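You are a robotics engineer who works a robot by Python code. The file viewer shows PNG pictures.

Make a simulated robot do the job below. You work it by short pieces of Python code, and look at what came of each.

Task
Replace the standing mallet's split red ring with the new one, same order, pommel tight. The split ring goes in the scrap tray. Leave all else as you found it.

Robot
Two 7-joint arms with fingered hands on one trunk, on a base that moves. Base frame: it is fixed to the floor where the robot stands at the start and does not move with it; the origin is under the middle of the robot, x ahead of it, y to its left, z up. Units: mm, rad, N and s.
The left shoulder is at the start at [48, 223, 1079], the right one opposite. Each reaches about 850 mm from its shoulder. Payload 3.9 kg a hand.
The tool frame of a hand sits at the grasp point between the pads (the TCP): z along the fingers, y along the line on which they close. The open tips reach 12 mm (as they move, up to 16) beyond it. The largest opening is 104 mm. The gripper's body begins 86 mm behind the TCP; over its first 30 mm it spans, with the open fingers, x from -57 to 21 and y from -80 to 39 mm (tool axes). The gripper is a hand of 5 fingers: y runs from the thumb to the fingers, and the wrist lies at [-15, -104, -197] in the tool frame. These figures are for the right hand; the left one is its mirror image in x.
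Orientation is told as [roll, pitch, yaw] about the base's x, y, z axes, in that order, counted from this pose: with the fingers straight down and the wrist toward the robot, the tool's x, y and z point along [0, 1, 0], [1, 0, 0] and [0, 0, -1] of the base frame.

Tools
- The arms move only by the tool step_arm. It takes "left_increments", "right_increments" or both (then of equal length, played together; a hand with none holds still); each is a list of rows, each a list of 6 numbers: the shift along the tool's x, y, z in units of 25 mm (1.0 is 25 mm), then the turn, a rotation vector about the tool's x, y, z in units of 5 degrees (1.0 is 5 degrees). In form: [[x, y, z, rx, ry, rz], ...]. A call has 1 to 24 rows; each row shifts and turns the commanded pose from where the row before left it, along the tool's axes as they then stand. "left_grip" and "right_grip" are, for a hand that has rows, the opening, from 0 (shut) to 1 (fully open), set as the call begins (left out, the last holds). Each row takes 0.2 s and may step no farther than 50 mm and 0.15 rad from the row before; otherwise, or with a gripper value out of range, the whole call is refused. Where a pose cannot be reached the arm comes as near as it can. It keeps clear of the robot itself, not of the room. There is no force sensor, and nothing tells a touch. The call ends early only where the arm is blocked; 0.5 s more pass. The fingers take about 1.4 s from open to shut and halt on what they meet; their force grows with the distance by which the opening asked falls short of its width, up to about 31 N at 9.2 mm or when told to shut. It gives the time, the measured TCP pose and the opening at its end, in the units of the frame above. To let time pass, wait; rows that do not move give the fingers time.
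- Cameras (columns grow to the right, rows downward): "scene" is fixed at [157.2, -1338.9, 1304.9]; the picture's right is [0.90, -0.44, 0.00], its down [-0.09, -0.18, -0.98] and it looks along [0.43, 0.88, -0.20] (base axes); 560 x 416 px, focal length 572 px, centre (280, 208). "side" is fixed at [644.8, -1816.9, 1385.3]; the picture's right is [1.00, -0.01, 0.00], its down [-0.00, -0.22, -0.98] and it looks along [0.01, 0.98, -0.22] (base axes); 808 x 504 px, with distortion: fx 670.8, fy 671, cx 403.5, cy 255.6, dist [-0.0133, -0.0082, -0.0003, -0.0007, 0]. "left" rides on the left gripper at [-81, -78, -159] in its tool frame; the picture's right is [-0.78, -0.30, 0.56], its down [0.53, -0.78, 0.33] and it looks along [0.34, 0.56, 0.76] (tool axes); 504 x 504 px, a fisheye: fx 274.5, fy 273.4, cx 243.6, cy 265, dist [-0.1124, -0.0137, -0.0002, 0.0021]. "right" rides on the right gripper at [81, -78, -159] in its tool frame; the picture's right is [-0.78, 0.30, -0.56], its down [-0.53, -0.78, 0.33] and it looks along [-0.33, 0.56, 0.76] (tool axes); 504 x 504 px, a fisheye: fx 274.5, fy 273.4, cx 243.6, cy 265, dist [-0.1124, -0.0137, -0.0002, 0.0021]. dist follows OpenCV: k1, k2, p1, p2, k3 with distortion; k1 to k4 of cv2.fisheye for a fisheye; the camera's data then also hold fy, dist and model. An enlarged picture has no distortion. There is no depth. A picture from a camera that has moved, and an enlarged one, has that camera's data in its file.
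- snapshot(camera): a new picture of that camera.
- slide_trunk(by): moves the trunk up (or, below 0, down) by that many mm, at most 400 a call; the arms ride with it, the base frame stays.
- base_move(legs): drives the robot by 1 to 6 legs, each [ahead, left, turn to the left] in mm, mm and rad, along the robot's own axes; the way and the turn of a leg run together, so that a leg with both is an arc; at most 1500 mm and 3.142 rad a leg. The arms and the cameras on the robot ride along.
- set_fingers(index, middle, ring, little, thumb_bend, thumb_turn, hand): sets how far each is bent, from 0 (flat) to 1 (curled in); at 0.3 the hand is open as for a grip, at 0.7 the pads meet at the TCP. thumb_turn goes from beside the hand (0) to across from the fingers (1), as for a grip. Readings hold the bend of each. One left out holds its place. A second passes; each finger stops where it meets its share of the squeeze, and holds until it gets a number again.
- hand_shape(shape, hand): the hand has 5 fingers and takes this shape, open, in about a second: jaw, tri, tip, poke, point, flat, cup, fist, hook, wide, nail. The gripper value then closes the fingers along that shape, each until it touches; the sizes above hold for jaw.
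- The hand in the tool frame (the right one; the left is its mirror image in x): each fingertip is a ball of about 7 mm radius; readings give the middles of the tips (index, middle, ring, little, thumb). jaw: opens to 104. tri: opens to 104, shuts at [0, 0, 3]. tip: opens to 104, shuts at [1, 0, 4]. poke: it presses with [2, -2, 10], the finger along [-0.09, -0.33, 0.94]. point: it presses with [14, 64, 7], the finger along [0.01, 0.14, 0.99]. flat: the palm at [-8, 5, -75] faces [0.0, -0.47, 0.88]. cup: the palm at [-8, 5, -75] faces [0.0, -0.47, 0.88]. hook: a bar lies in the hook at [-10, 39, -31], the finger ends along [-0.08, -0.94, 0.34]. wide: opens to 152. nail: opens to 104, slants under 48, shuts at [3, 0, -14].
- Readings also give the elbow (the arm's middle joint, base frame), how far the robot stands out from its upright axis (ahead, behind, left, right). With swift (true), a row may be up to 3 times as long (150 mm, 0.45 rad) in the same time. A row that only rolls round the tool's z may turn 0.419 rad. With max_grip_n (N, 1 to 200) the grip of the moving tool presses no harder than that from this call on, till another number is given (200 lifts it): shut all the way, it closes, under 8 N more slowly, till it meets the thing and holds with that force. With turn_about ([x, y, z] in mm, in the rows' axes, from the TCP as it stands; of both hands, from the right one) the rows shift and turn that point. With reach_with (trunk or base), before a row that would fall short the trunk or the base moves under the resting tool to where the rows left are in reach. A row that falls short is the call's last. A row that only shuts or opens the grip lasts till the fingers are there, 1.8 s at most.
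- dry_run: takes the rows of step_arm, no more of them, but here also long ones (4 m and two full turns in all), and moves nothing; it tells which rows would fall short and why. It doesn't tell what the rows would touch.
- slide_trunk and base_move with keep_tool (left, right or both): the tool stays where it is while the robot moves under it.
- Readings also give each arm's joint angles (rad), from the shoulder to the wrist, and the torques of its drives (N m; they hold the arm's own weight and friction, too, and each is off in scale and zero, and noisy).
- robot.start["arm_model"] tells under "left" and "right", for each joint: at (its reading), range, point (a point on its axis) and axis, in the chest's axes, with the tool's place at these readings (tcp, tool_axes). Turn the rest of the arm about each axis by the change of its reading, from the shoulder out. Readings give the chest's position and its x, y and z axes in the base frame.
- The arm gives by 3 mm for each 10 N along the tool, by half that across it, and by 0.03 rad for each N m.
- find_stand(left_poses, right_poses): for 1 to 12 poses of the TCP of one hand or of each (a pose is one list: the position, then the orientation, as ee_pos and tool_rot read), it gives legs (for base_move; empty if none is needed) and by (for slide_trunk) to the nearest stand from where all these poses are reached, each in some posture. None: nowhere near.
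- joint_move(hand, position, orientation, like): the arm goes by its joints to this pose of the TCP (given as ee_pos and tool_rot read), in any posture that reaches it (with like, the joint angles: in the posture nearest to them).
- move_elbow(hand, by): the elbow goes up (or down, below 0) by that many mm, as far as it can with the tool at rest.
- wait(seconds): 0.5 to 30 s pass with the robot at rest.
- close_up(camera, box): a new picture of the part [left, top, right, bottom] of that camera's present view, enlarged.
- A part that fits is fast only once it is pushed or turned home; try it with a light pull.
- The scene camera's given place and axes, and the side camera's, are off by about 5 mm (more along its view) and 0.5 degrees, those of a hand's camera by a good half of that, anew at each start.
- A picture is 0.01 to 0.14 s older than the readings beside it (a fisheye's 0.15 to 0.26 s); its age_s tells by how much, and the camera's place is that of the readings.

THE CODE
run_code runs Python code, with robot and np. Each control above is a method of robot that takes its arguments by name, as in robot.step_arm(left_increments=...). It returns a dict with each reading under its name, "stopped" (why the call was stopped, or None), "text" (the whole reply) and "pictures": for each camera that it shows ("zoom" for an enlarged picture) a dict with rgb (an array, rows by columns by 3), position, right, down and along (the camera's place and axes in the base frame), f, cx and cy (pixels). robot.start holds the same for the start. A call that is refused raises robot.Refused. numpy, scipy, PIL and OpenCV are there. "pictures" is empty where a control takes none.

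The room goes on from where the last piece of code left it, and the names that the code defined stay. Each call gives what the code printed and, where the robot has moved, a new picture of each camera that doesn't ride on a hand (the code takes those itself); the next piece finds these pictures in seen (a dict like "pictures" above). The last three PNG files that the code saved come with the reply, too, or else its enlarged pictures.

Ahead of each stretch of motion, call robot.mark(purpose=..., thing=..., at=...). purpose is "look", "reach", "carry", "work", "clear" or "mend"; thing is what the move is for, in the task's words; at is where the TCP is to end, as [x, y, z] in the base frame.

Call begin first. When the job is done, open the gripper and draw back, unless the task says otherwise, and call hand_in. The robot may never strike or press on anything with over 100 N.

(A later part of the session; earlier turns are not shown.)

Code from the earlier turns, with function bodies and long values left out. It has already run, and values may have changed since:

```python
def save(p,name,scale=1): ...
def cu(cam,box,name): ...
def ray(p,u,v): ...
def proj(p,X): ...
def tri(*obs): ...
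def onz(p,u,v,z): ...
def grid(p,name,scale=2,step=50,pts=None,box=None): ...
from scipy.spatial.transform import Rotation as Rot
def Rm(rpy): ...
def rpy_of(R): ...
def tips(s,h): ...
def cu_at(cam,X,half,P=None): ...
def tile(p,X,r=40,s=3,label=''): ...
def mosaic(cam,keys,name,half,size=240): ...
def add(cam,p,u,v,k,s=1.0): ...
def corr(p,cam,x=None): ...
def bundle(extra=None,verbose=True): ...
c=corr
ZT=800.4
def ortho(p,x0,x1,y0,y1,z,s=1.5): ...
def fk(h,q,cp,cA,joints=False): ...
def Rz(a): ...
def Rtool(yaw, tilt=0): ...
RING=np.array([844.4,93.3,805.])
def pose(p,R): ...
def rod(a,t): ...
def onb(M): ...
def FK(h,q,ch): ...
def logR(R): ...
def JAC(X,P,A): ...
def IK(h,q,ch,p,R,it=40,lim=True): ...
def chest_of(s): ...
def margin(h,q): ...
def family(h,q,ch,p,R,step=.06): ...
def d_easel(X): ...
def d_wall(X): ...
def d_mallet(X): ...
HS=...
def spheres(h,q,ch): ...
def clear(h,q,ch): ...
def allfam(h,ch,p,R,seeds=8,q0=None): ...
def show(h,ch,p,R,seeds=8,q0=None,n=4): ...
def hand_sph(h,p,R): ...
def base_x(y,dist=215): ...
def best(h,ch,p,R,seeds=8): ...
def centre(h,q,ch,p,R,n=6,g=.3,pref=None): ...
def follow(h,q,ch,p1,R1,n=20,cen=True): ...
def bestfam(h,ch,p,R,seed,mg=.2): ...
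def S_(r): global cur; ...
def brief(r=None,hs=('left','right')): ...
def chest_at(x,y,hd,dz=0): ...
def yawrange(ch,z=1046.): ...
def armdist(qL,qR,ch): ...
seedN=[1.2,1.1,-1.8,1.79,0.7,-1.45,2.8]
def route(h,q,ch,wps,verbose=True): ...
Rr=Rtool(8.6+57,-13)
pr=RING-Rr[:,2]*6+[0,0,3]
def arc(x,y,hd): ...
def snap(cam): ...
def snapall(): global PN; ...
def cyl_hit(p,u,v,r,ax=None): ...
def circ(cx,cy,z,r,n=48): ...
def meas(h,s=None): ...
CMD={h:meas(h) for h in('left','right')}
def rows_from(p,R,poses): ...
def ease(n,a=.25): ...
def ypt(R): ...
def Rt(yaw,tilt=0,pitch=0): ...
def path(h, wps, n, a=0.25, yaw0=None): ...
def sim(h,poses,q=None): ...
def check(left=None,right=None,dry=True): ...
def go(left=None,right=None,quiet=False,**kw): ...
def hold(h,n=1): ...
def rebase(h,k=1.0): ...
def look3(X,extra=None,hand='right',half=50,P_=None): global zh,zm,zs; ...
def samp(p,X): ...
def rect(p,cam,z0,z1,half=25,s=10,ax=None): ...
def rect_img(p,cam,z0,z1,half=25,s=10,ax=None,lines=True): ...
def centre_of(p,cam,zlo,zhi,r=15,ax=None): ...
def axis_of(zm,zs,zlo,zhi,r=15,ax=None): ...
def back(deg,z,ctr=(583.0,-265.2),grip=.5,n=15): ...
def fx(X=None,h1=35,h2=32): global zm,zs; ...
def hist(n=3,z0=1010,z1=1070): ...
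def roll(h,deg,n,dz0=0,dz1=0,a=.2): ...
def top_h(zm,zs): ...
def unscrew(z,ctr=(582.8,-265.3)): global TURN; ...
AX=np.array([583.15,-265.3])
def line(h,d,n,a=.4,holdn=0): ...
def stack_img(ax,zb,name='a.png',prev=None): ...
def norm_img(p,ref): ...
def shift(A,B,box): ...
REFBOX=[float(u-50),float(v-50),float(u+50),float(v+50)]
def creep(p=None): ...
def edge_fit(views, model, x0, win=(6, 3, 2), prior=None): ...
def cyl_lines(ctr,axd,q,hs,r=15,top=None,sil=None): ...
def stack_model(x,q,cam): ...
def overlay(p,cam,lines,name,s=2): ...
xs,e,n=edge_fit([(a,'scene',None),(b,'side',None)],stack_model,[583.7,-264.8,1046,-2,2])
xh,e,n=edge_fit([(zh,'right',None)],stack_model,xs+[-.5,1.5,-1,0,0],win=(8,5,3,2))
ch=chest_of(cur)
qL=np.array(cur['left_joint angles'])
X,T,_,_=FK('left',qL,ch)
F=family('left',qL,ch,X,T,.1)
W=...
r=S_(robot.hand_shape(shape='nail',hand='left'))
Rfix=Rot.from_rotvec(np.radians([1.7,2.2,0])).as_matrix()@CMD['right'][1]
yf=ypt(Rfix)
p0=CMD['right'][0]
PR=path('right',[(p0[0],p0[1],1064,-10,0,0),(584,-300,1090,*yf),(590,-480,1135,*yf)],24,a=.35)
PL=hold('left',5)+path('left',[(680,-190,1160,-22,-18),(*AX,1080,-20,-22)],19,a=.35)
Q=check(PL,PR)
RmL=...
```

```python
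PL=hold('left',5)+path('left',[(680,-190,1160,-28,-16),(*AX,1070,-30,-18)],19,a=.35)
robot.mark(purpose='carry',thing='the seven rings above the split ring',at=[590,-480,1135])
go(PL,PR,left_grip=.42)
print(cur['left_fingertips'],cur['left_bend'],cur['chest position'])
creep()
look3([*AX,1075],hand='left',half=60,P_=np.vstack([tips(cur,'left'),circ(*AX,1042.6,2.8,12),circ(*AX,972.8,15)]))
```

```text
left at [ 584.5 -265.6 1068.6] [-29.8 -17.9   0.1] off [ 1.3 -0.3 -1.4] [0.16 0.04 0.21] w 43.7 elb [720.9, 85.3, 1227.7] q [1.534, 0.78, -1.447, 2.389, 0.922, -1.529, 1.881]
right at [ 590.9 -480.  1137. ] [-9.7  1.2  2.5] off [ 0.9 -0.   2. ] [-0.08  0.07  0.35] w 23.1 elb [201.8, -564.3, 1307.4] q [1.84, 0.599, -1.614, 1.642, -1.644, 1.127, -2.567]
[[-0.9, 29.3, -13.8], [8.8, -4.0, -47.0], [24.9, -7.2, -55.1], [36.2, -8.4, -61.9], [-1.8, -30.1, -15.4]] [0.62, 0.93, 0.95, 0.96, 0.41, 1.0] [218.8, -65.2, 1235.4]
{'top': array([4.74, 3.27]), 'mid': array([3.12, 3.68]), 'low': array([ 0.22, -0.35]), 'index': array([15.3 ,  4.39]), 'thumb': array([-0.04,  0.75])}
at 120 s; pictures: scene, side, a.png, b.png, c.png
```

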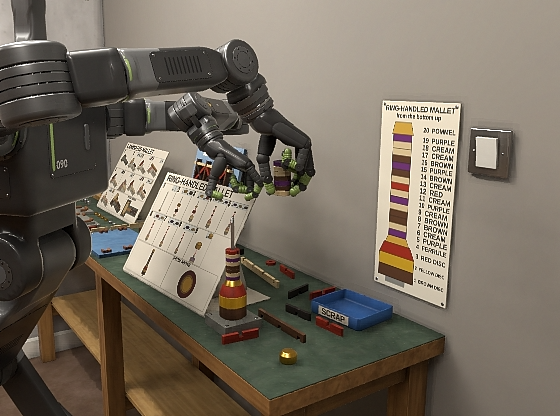

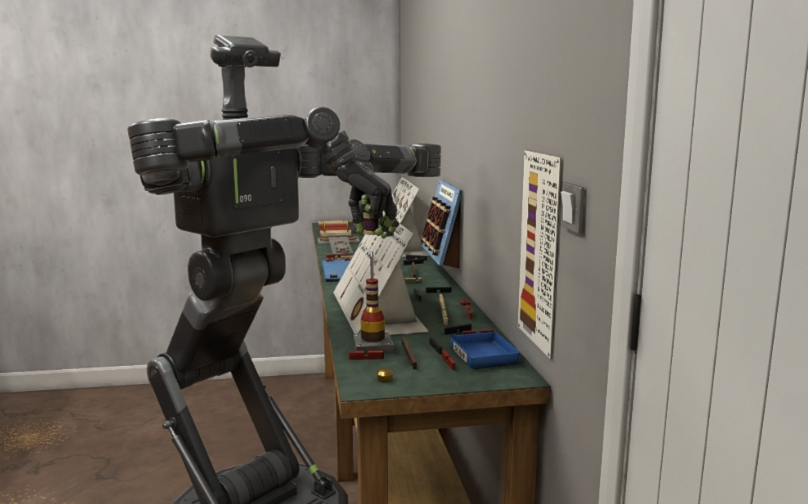

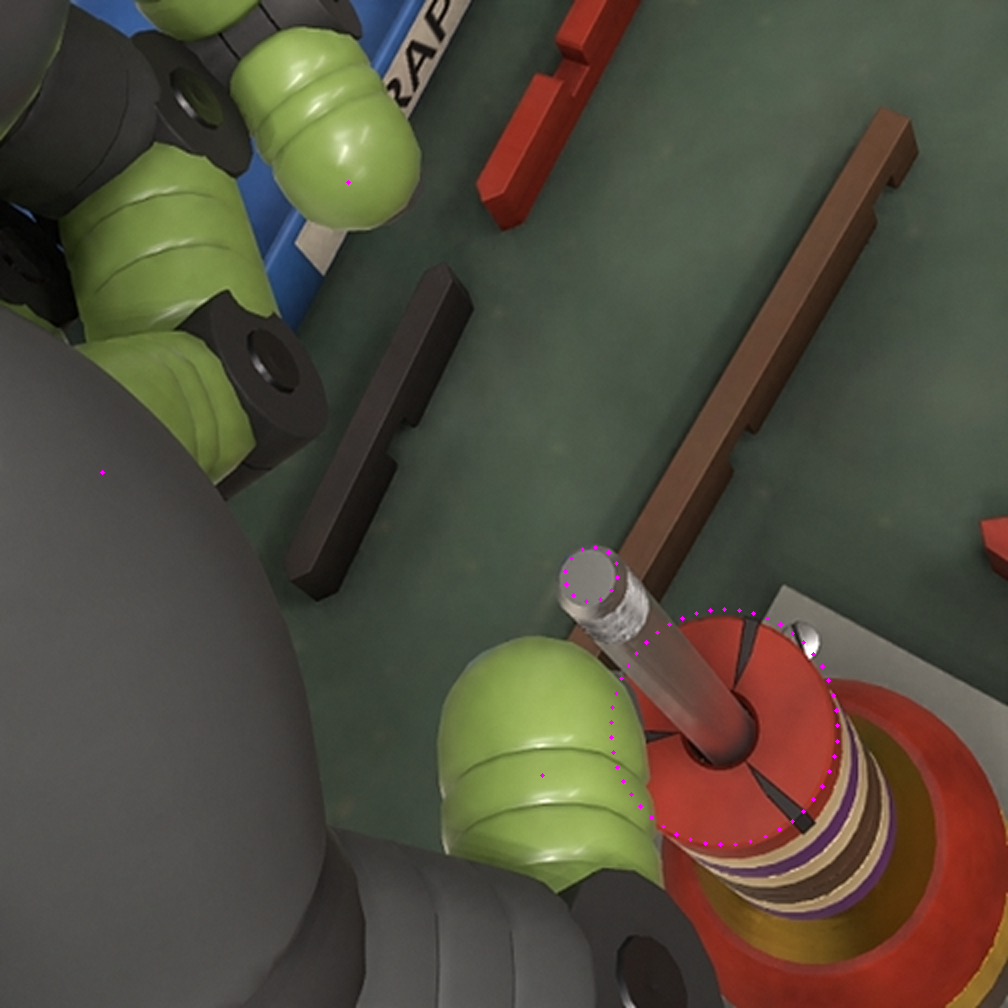

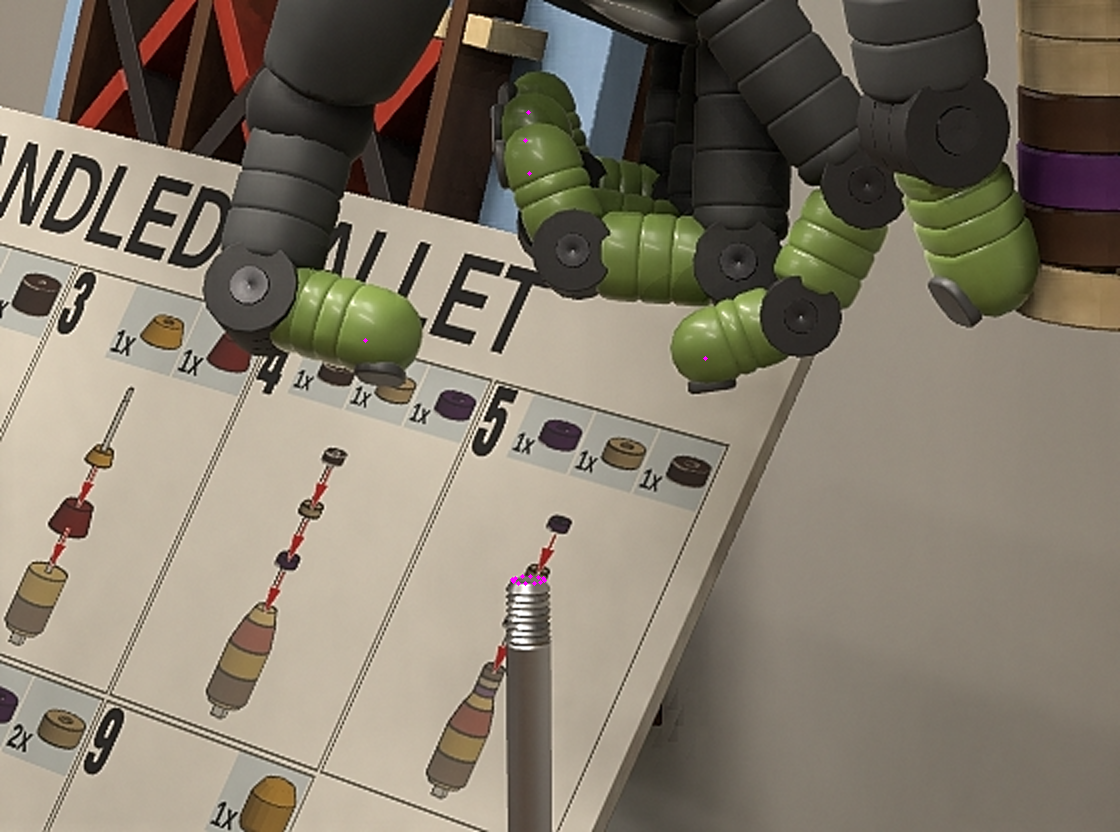

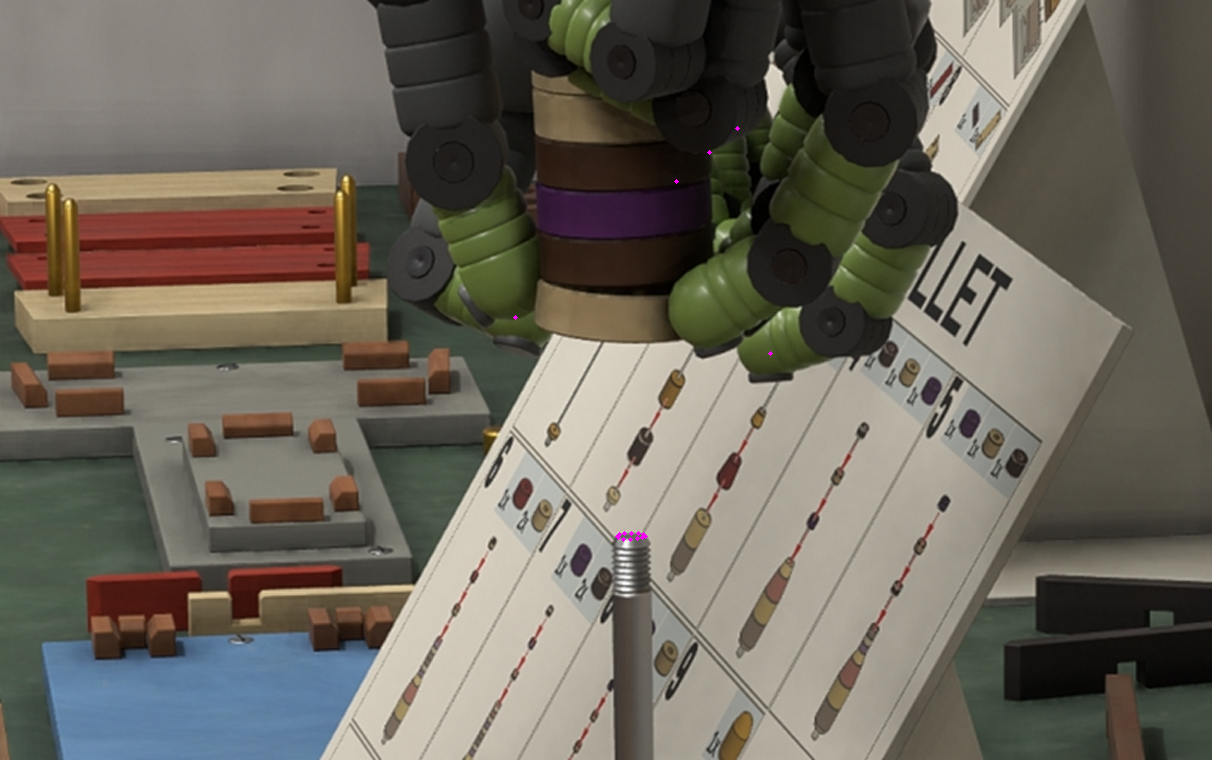

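```python
pL,RL=meas('left'); PIN=np.array([-1.3,-.4,-14.5]); pin=pL+RL@PIN; print(pin)
rod_=np.vstack([circ(pin[0],pin[1],pin[2]+h_,3.9,12) for h_ in(20,40,60,72)]+[circ(pin[0],pin[1],pin[2]+2.3,15)])
z1=cu_at('scene',pin+[0,0,45],45); z2=cu_at('side',pin+[0,0,45],42)
grid(z1,'a.png',2,0,proj(c(z1,'scene'),rod_))
snapall(); z3=cu_at('right',pin+[0,0,45],70,PN); grid(z3,'b.png',2,0,proj(c(z3,'right'),rod_))
grid(PN['left'],'c.png',2,0,proj(c(PN['left'],'left'),rod_))
```

```text
[ 585.7743515  -262.62643001 1082.79978555]
at 120 s; pictures: a.png, b.png, c.png
```

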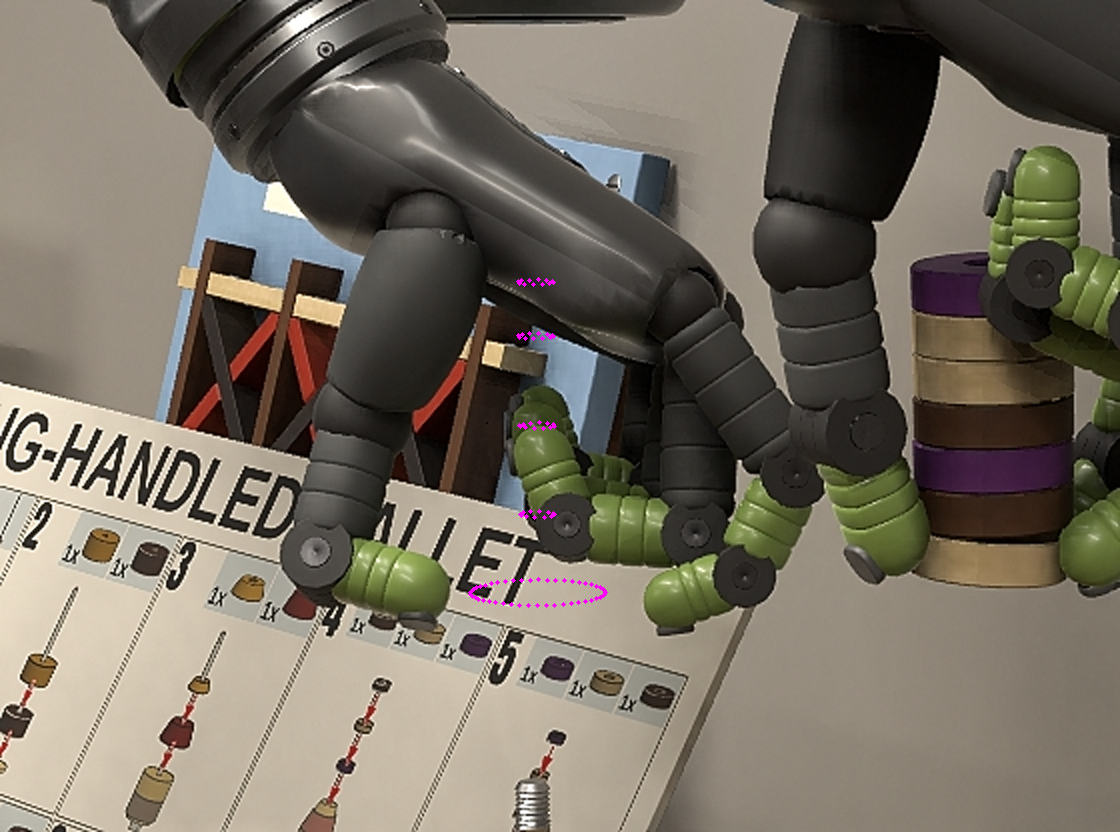

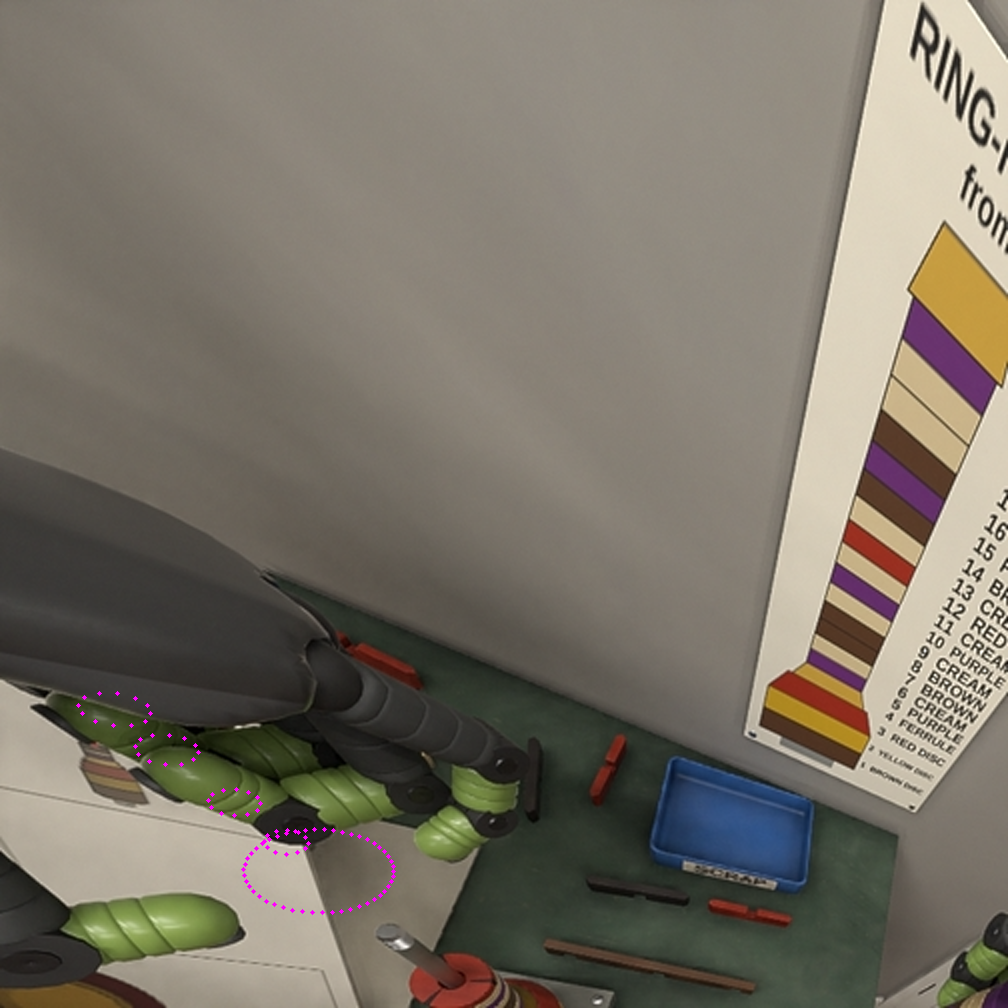

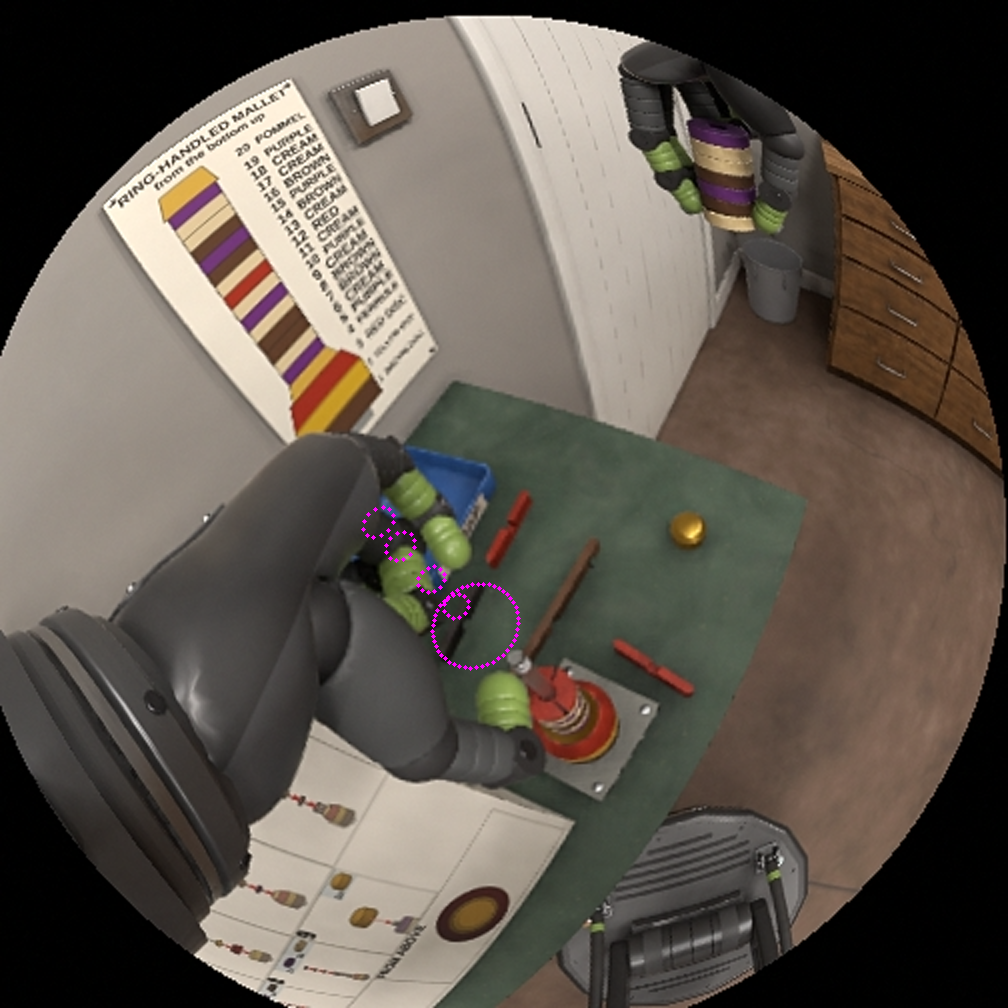

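```python
FS=np.array([[1,29,-14,7.5],[3,47,-19,9],[5,58,-42,9.5],[8,43,-60,10],[10,28,-77,12],[2,-28,-15,8],[2,-40,-18,9],[2,-51,-22,11],[-10,6,-29,9],[-10,33,-27,9],[-28,6,-34,9],[-28,30,-30,9],[-45,25,-38,9],[-40,2,-42,9]],float)
PIN=np.array([-1.8,1.5,-14.5])
def tcp_for(X,R): return np.array(X,float)-R@PIN
ch=chest_of(cur); qL=np.array(cur['left_joint angles']); X,T,_,_=FK('left',qL,ch)
F=family('left',qL,ch,X,T,.05)
RmL=Rtool(-30,-22)
def ringpose(psi,tl): R=Rtool(8.6+psi,tl); return tcp_for([RING[0],RING[1],ZT+7],R),R
for psi,tl in[(62,-14),(65,-15),(68,-16),(72,-18)]:
    p,R=ringpose(psi,tl); S=hand_sph('left',p,R); dw=d_wall(S[:,:3])-S[:,3]
    print(psi,tl,'wall cam %.0f fingers %.0f'%(dw[:2].min(),dw[len(HS):].min()),'low %.1f'%((S[:,2]-S[:,3])[len(HS)+8:].min()-ZT),[(int(b[0]),None if b[1] is None else b[1][[2,6]].round(2)) for b in (bestfam('left',ch,p,R,seedN,m) for m in(.04,.1,.2))])
pr,Rr=ringpose(65,-15)
for dz in(0,60,110):
    q=min(F,key=lambda q:abs(FK('left',q,ch)[2][3][2]-cur['left_elbow'][2]-dz)); print('==',dz,q.round(2))
    route('left',q,ch,[('split',tcp_for([*AX,970],RmL),RmL),('over',tcp_for([*AX,1070],RmL),RmL),('overtray',[790,-335,1030],Rtool(-35,-15)),('tray',[835,-335,803],Rtool(-35,-15)),('overtray',[830,-290,1090],Rtool(0,-13)),('up',pr+[-15,0,300],Rtool(40,-13)),('mid',pr+[-8,0,120],Rtool(68,-15)),('ring',pr,Rr)])
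```

```text
62 -14 wall cam 14 fingers 1 low 5.8 [(48, array([-2.2 ,  2.95])), (45, array([-2.02,  2.9 ])), (39, array([-1.54,  2.79]))]
65 -15 wall cam 12 fingers 4 low 5.3 [(44, array([-2.01,  2.95])), (41, array([-1.77,  2.89])), (30, array([-1.35,  2.79]))]
68 -16 wall cam 10 fingers 8 low 4.7 [(40, array([-1.82,  2.95])), (37, array([-1.58,  2.9 ])), (13, array([-1.16,  2.79]))]
72 -18 wall cam 9 fingers 11 low 3.5 [(34, array([-1.52,  2.96])), (21, array([-1.28,  2.9 ])), (-11, array([-0.92,  2.79]))]
== 0 [ 1.53  0.78 -1.45  2.39  0.92 -1.53  1.88]
split     err 0.000 mg 0.12 [ 1.25  0.81 -1.64  2.35  0.47 -1.34  1.98] elb [ 712.  105. 1156.] {'easel': 19, 'wall': 104, 'mallet': 40}
over      err 0.000 mg 0.09 [ 1.47  0.81 -1.47  2.42  0.83 -1.46  1.93] elb [ 721.   98. 1212.] {'easel': 21, 'wall': 104, 'mallet': 42}
overtray  err 0.000 mg 0.13 [ 1.49  0.76 -1.5   1.63  1.06 -1.04  1.17] elb [ 721.   81. 1214.] {'easel': 53, 'wall': 84, 'mallet': 98}
tray      err 0.000 mg 0.89 [ 1.14  0.58 -1.61  1.13  0.9  -0.55  1.09] elb [ 696.   40. 1113.] {'easel': 8, 'wall': 40, 'mallet': 114}
overtray  err 0.000 mg 0.47 [ 1.57  0.73 -1.42  1.65  0.91 -1.54  1.66] elb [ 722.   69. 1234.] {'easel': 15, 'wall': 41, 'mallet': 110}
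up        err 0.000 mg 0.27 [ 1.55  1.69 -1.37  2.2   0.99 -1.71  1.9 ] elb [ 591.  344. 1239.] {'easel': 61, 'wall': 19, 'mallet': 201}
mid       err 0.000 mg 0.30 [ 1.25  1.43 -1.67  2.    0.79 -1.63  2.68] elb [ 649.  286. 1211.] {'easel': 34, 'wall': 19, 'mallet': 258}
ring      err 0.000 mg 0.11 [ 1.06  1.21 -1.77  1.7   0.74 -1.44  2.89] elb [ 675.  236. 1165.] {'easel': 32, 'wall': 11, 'mallet': 256}
== 60 [ 1.81  0.78 -1.74  2.39  0.97 -1.36  2.  ]
split     err 0.000 mg 0.12 [ 1.5   0.77 -1.91  2.35  0.49 -1.25  2.16] elb [ 721.   86. 1210.] {'easel': 31, 'wall': 104, 'mallet': 40}
over      err 0.000 mg 0.09 [ 1.75  0.8  -1.76  2.42  0.86 -1.31  2.06] elb [ 720.   96. 1271.] {'easel': 33, 'wall': 104, 'mallet': 42}
overtray  err 0.000 mg 0.13 [ 1.72  0.75 -1.83  1.63  1.16 -0.88  1.26] elb [ 721.   77. 1264.] {'easel': 62, 'wall': 84, 'mallet': 98}
tray      err 0.000 mg 0.65 [ 1.29  0.56 -1.91  1.13  0.95 -0.44  1.27] elb [ 705.   24. 1147.] {'easel': 24, 'wall': 40, 'mallet': 114}
overtray  err 0.000 mg 0.61 [ 1.78  0.73 -1.73  1.65  1.05 -1.39  1.76] elb [ 718.   72. 1284.] {'easel': 25, 'wall': 41, 'mallet': 112}
up        err 0.000 mg 0.26 [ 1.93  1.69 -1.73  2.2   0.96 -1.75  1.87] elb [ 593.  342. 1225.] {'easel': 77, 'wall': 19, 'mallet': 201}
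mid       err 0.000 mg 0.26 [ 1.6   1.41 -2.06  2.    0.82 -1.59  2.72] elb [ 654.  281. 1227.] {'easel': 34, 'wall': 19, 'mallet': 259}
ring      err 0.000 mg 0.02 [ 1.35  1.17 -2.14  1.7   0.82 -1.35  2.98] elb [ 689.  217. 1191.] {'easel': 32, 'wall': 11, 'mallet': 257}
== 110 [ 2.01  0.73 -1.96  2.39  0.99 -1.22  2.1 ]
split     err 0.000 mg 0.12 [ 1.68  0.71 -2.11  2.35  0.49 -1.17  2.3 ] elb [ 721.   67. 1251.] {'easel': 31, 'wall': 107, 'mallet': 40}
over      err 0.000 mg 0.09 [ 1.95  0.76 -1.98  2.42  0.87 -1.18  2.17] elb [ 711.   91. 1318.] {'easel': 33, 'wall': 106, 'mallet': 42}
overtray  err 0.000 mg 0.13 [ 1.89  0.69 -2.08  1.63  1.24 -0.74  1.34] elb [ 714.   67. 1305.] {'easel': 62, 'wall': 84, 'mallet': 98}
tray      err 0.000 mg 0.43 [ 1.4   0.51 -2.14  1.13  0.97 -0.35  1.43] elb [ 707.    7. 1172.] {'easel': 25, 'wall': 40, 'mallet': 114}
overtray  err 0.000 mg 0.45 [ 1.95  0.69 -1.96  1.65  1.16 -1.27  1.82] elb [ 710.   68. 1323.] {'easel': 27, 'wall': 41, 'mallet': 113}
up        err 0.000 mg 0.22 [ 2.25  1.7  -2.01  2.2   0.94 -1.79  1.84] elb [ 595.  340. 1213.] {'easel': 89, 'wall': 19, 'mallet': 201}
mid       err 0.000 mg 0.19 [ 1.88  1.38 -2.37  2.    0.86 -1.54  2.76] elb [ 659.  274. 1243.] {'easel': 34, 'wall': 19, 'mallet': 260}
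ring      err 0.000 mg 0.00 [ 1.41  1.15 -2.23  1.7   0.84 -1.33  3.  ] elb [ 693.  212. 1197.] {'easel': 32, 'wall': 11, 'mallet': 258}
at 120 s; pictures: none, as the robot has not moved
```

```python
REF2=robot.close_up(camera='right',box=REFBOX)['pictures']['zoom']; REF=REF2
robot.mark(purpose='reach',thing='split red ring',at=[583,-270,956])
r=S_(robot.move_elbow(hand='left',by=45)); brief(hs=('left',))
rebase('left',.5)
xl=Rz(-30)@np.array([0,1,0.])
t1=tcp_for(np.r_[AX,1050]+4*xl,RmL); t2=tcp_for(np.r_[AX,1000]+4*xl,RmL); t3=tcp_for(np.r_[AX,978]+1.5*xl,RmL)
PL=path('left',[(*t1,-30,-22),(*t2,-30,-22),(*t3,-30,-22)],13,a=.35); PL+=[PL[-1]]
check(PL,None,False)
go(PL,None); print(cur['left_fingertips'],tips(cur,'left').round(1))
creep()
look3([*AX,1000],hand='left',half=70,P_=np.vstack([tips(cur,'left'),circ(*AX,1042.6,2.8,12),circ(*AX,972.8,15)]))
```

```text
stopped None t 120.9 chest [217.7, -65.4, 1237.3] base [240.8, -82.5, -0.709]
left [583.8, -266.4, 1069.6] [-17.9   0.1 -29.8] w 43.7 q [1.749, 0.782, -1.682, 2.391, 0.955, -1.395, 1.984] elb [715.3, 86.8, 1278.0]
left err 0.000 mg 0.09 [ 1.47  0.8  -1.85  2.36  0.51 -1.27  2.11] elb [ 719.   94. 1204.] {'easel': 33, 'wall': 104, 'mallet': 44} step 10.9 mm 0.023 rad
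arm distance 107
left at [ 580.4 -267.1  964.5] [-29.9 -22.3   0.1] off [-0.3 -0.6  0.6] [-0.24  0.27  0.03] w 43.7 elb [716.1, 95.6, 1204.2] q [1.464, 0.798, -1.845, 2.361, 0.504, -1.262, 2.114]
[[-0.9, 29.3, -13.8], [8.8, -4.0, -47.0], [24.9, -7.2, -55.1], [36.2, -8.4, -61.9], [-1.8, -30.1, -15.4]] [[ 608.  -277.9  977.5]
 [ 590.  -242.6 1004.6]
 [ 596.2 -225.4 1006. ]
 [ 601.7 -213.6 1008. ]
 [ 556.4 -248.5  979.5]]
{'top': array([-2.4 , -0.84]), 'mid': array([-1.69, -0.59]), 'low': array([-0.09, -0.12]), 'index': array([ 0., -0.]), 'thumb': array([ 0.02, -0.05])}
at 124 s; pictures: scene, side, a.png, b.png, c.png
```

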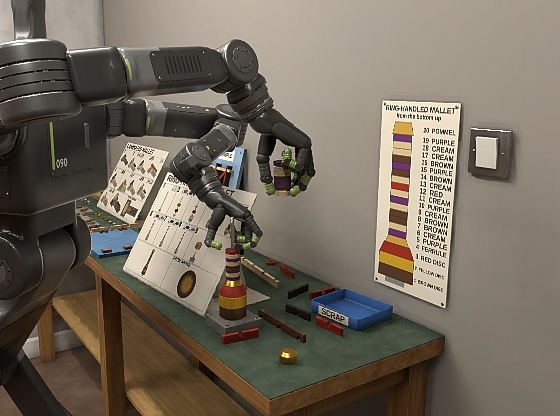

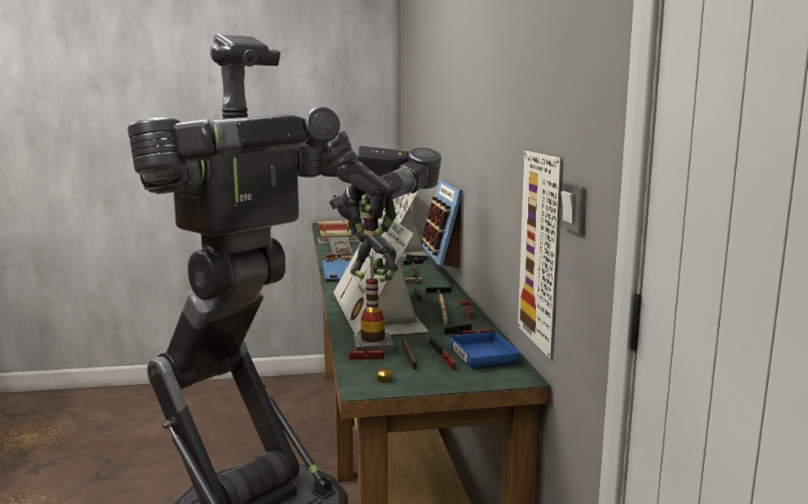

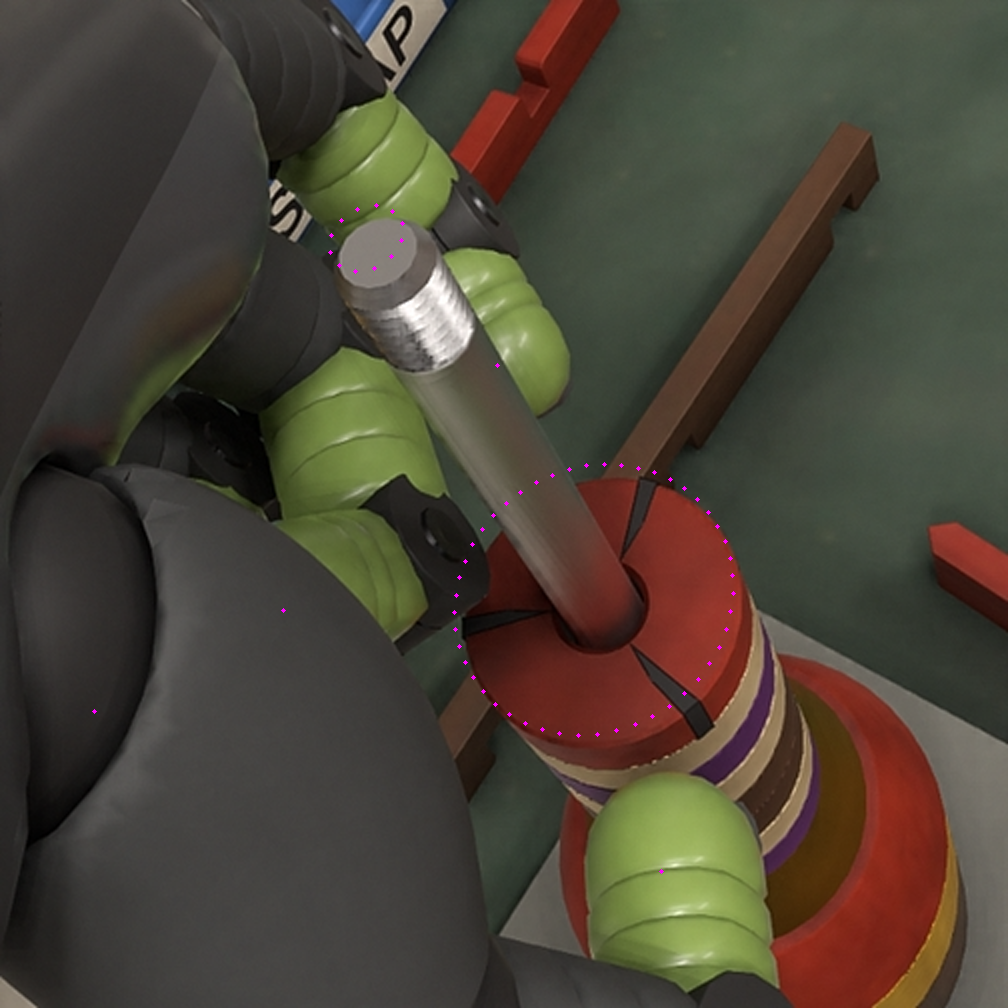

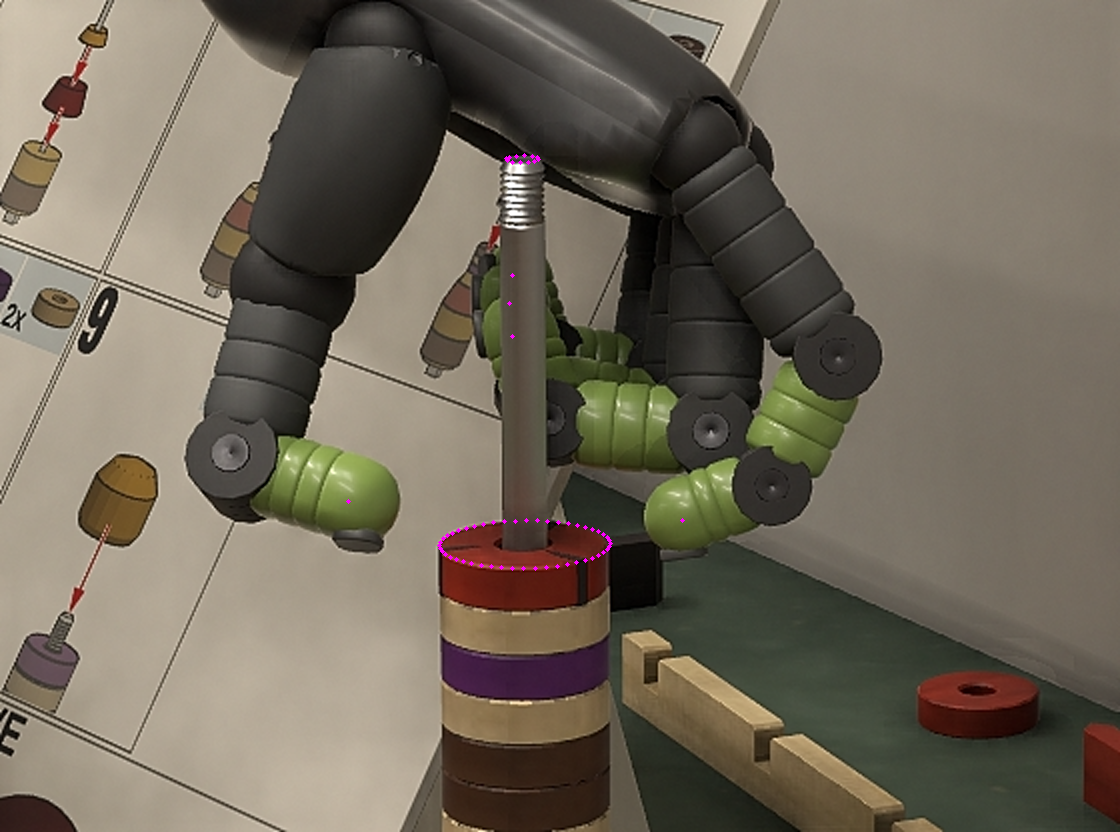

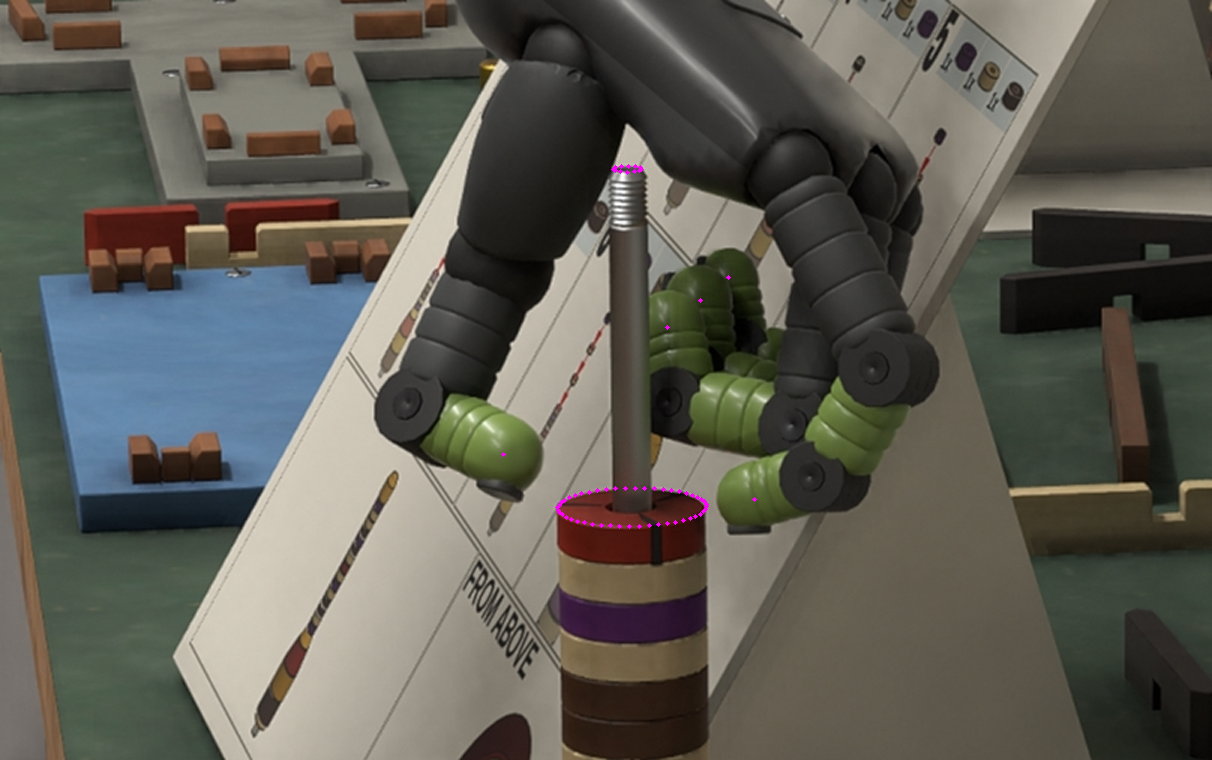

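```python
go(line('left',np.r_[-1.3*xl[:2],-10],4),None)
go(hold('left'),None,left_grip=0,max_grip_n=5); print(cur['left_fingertips'],tips(cur,'left').round(1),cur['right_grip_width'])
creep()
look3([*AX,980],hand='left',half=50)
```

```text
left at [ 580.3 -268.8  954.6] [-29.9 -22.3   0.1] off [ 0.2 -1.2  0.7] [-0.24  0.27  0.03] w 43.7 elb [718.8, 92.3, 1195.4] q [1.436, 0.794, -1.854, 2.347, 0.469, -1.255, 2.117]
left at [ 580.3 -268.8  954.2] [-29.9 -22.3   0.2] off [ 0.2 -1.2  0.3] [-0.18  0.37  0.03] w 26.3 elb [718.8, 92.3, 1195.4] q [1.436, 0.794, -1.854, 2.347, 0.469, -1.255, 2.117]
[[-1.6, 19.1, -13.8], [9.5, -2.8, -52.1], [24.3, -7.6, -59.3], [35.6, -8.2, -66.3], [-1.2, -21.4, -16.1]] [[ 598.8 -275.1  967.5]
 [ 592.3 -242.7  998.8]
 [ 596.4 -226.1  999.8]
 [ 602.4 -214.4 1002. ]
 [ 564.3 -253.8  969.6]] 23.1
{'top': array([-1.86, -0.6 ]), 'mid': array([-1.33, -0.43]), 'low': array([-0.09, -0.08]), 'index': array([ 0.01, -0.02]), 'thumb': array([ 0.03, -0.07])}
at 127 s; pictures: scene, side, a.png, b.png, c.png
```

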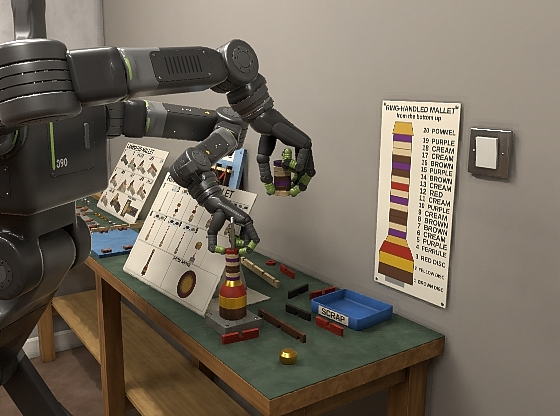

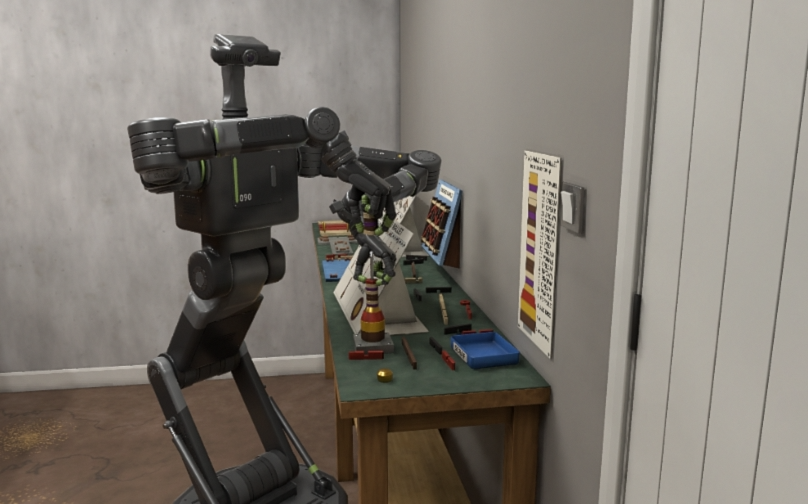

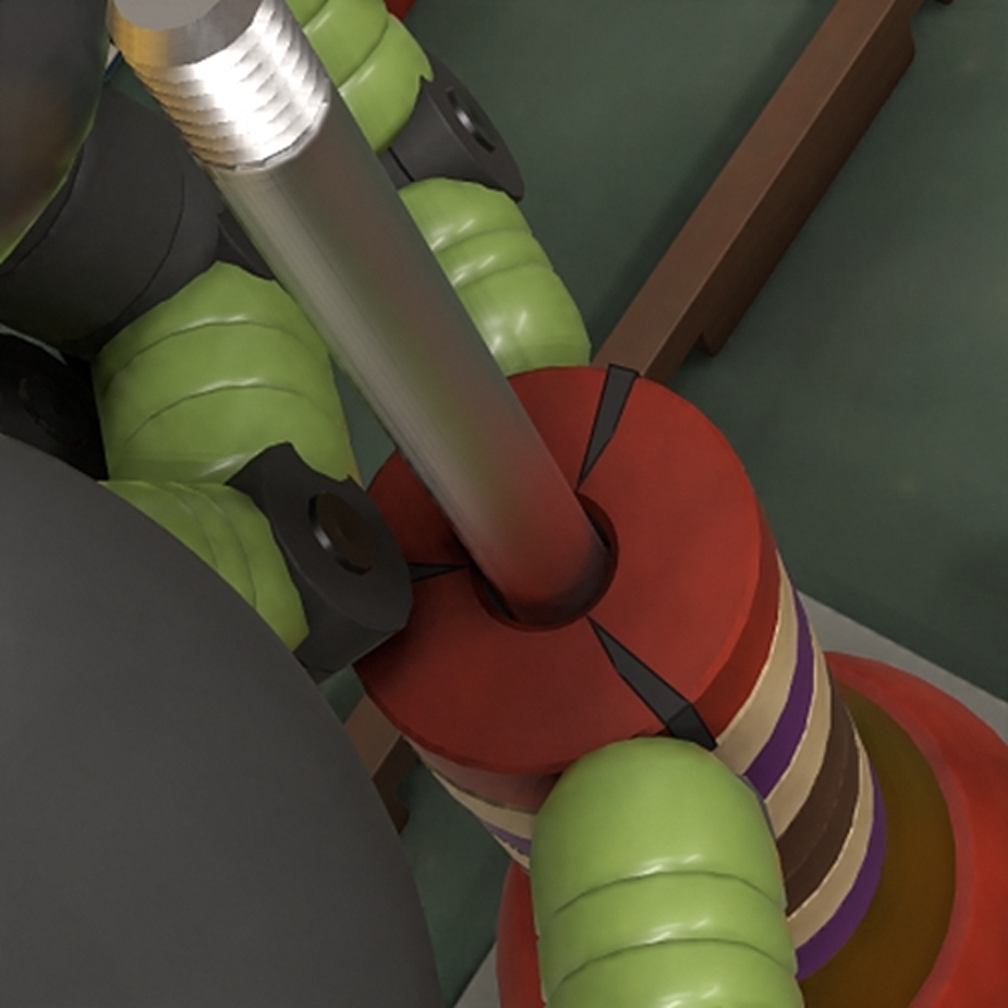

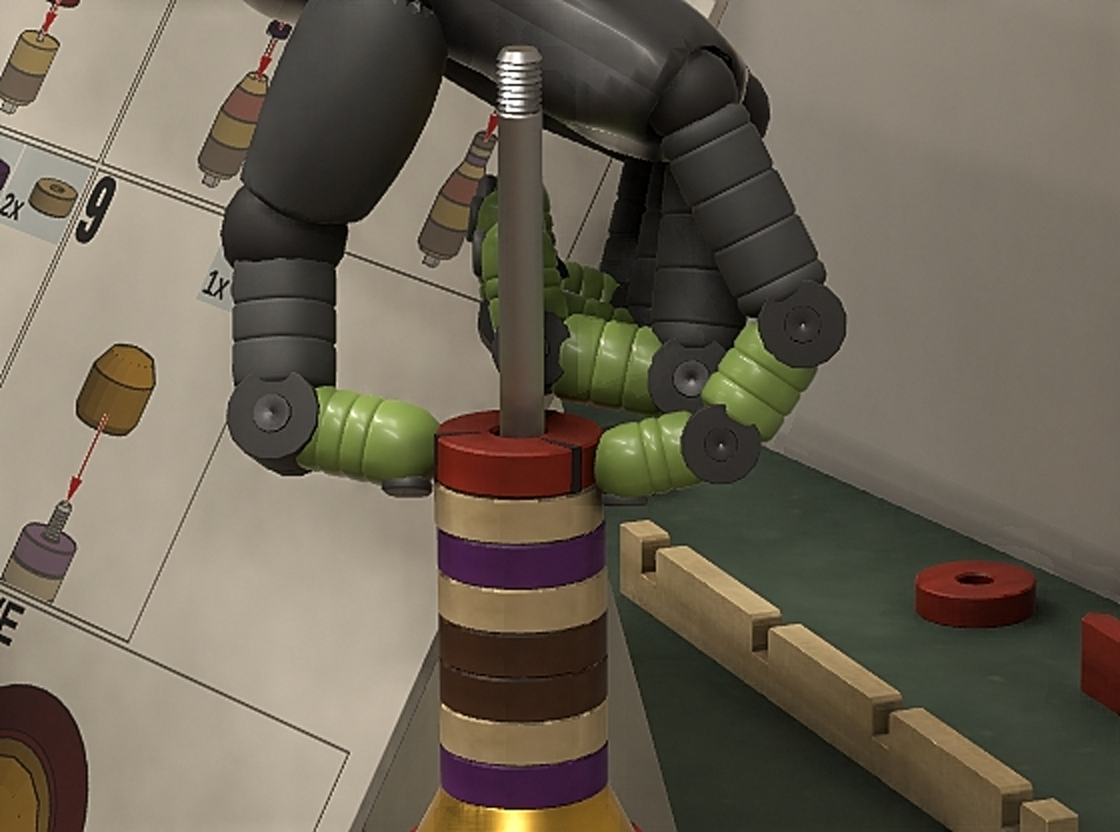

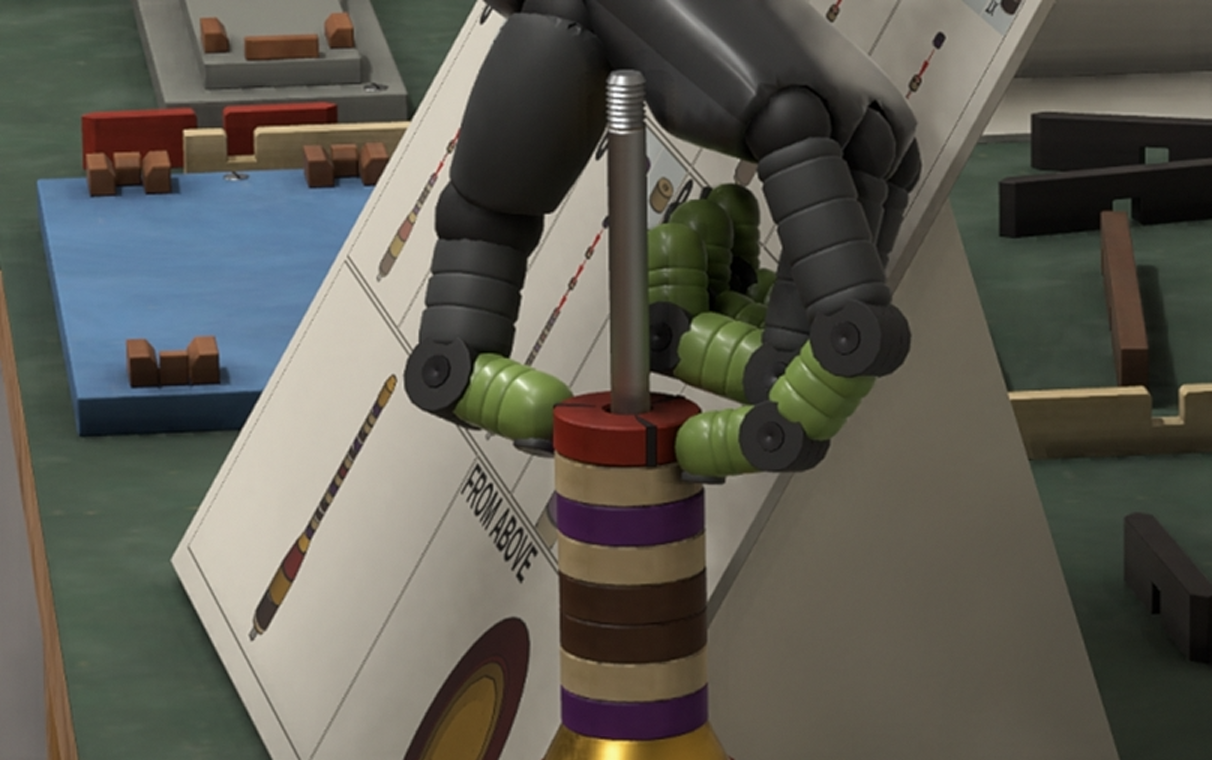

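```python
robot.mark(purpose='carry',thing='split red ring',at=[835,-335,803])
yl=Rz(-30)@np.array([1,0,0.])
p,R=CMD['left']; p1=p+.7*yl
PL=[(p1+[0,0,68*f],R) for f in ease(10,.4)]; PL+=[PL[-1]]
go(PL,None); print(cur['left_fingertips'])
creep()
look3([*AX,1020],hand='left',half=50)
```

```text
left at [ 581.5 -268.6 1021.8] [-29.9 -22.3   0.2] off [ 0.8 -0.6 -0.1] [-0.18  0.37  0.03] w 25.8 elb [719.1, 100.0, 1235.4] q [1.593, 0.817, -1.749, 2.407, 0.716, -1.309, 2.058]
[[-1.6, 19.1, -13.8], [9.1, -1.8, -56.9], [24.9, -5.2, -63.1], [37.1, -5.7, -69.5], [-2.3, -19.6, -14.5]]
{'top': array([-2.91, -1.  ]), 'mid': array([-2.07, -0.7 ]), 'low': array([-0.1 , -0.13]), 'index': array([-0.01, -0.01]), 'thumb': array([-0.01, -0.05])}
at 129 s; pictures: scene, side, a.png, b.png, c.png
```

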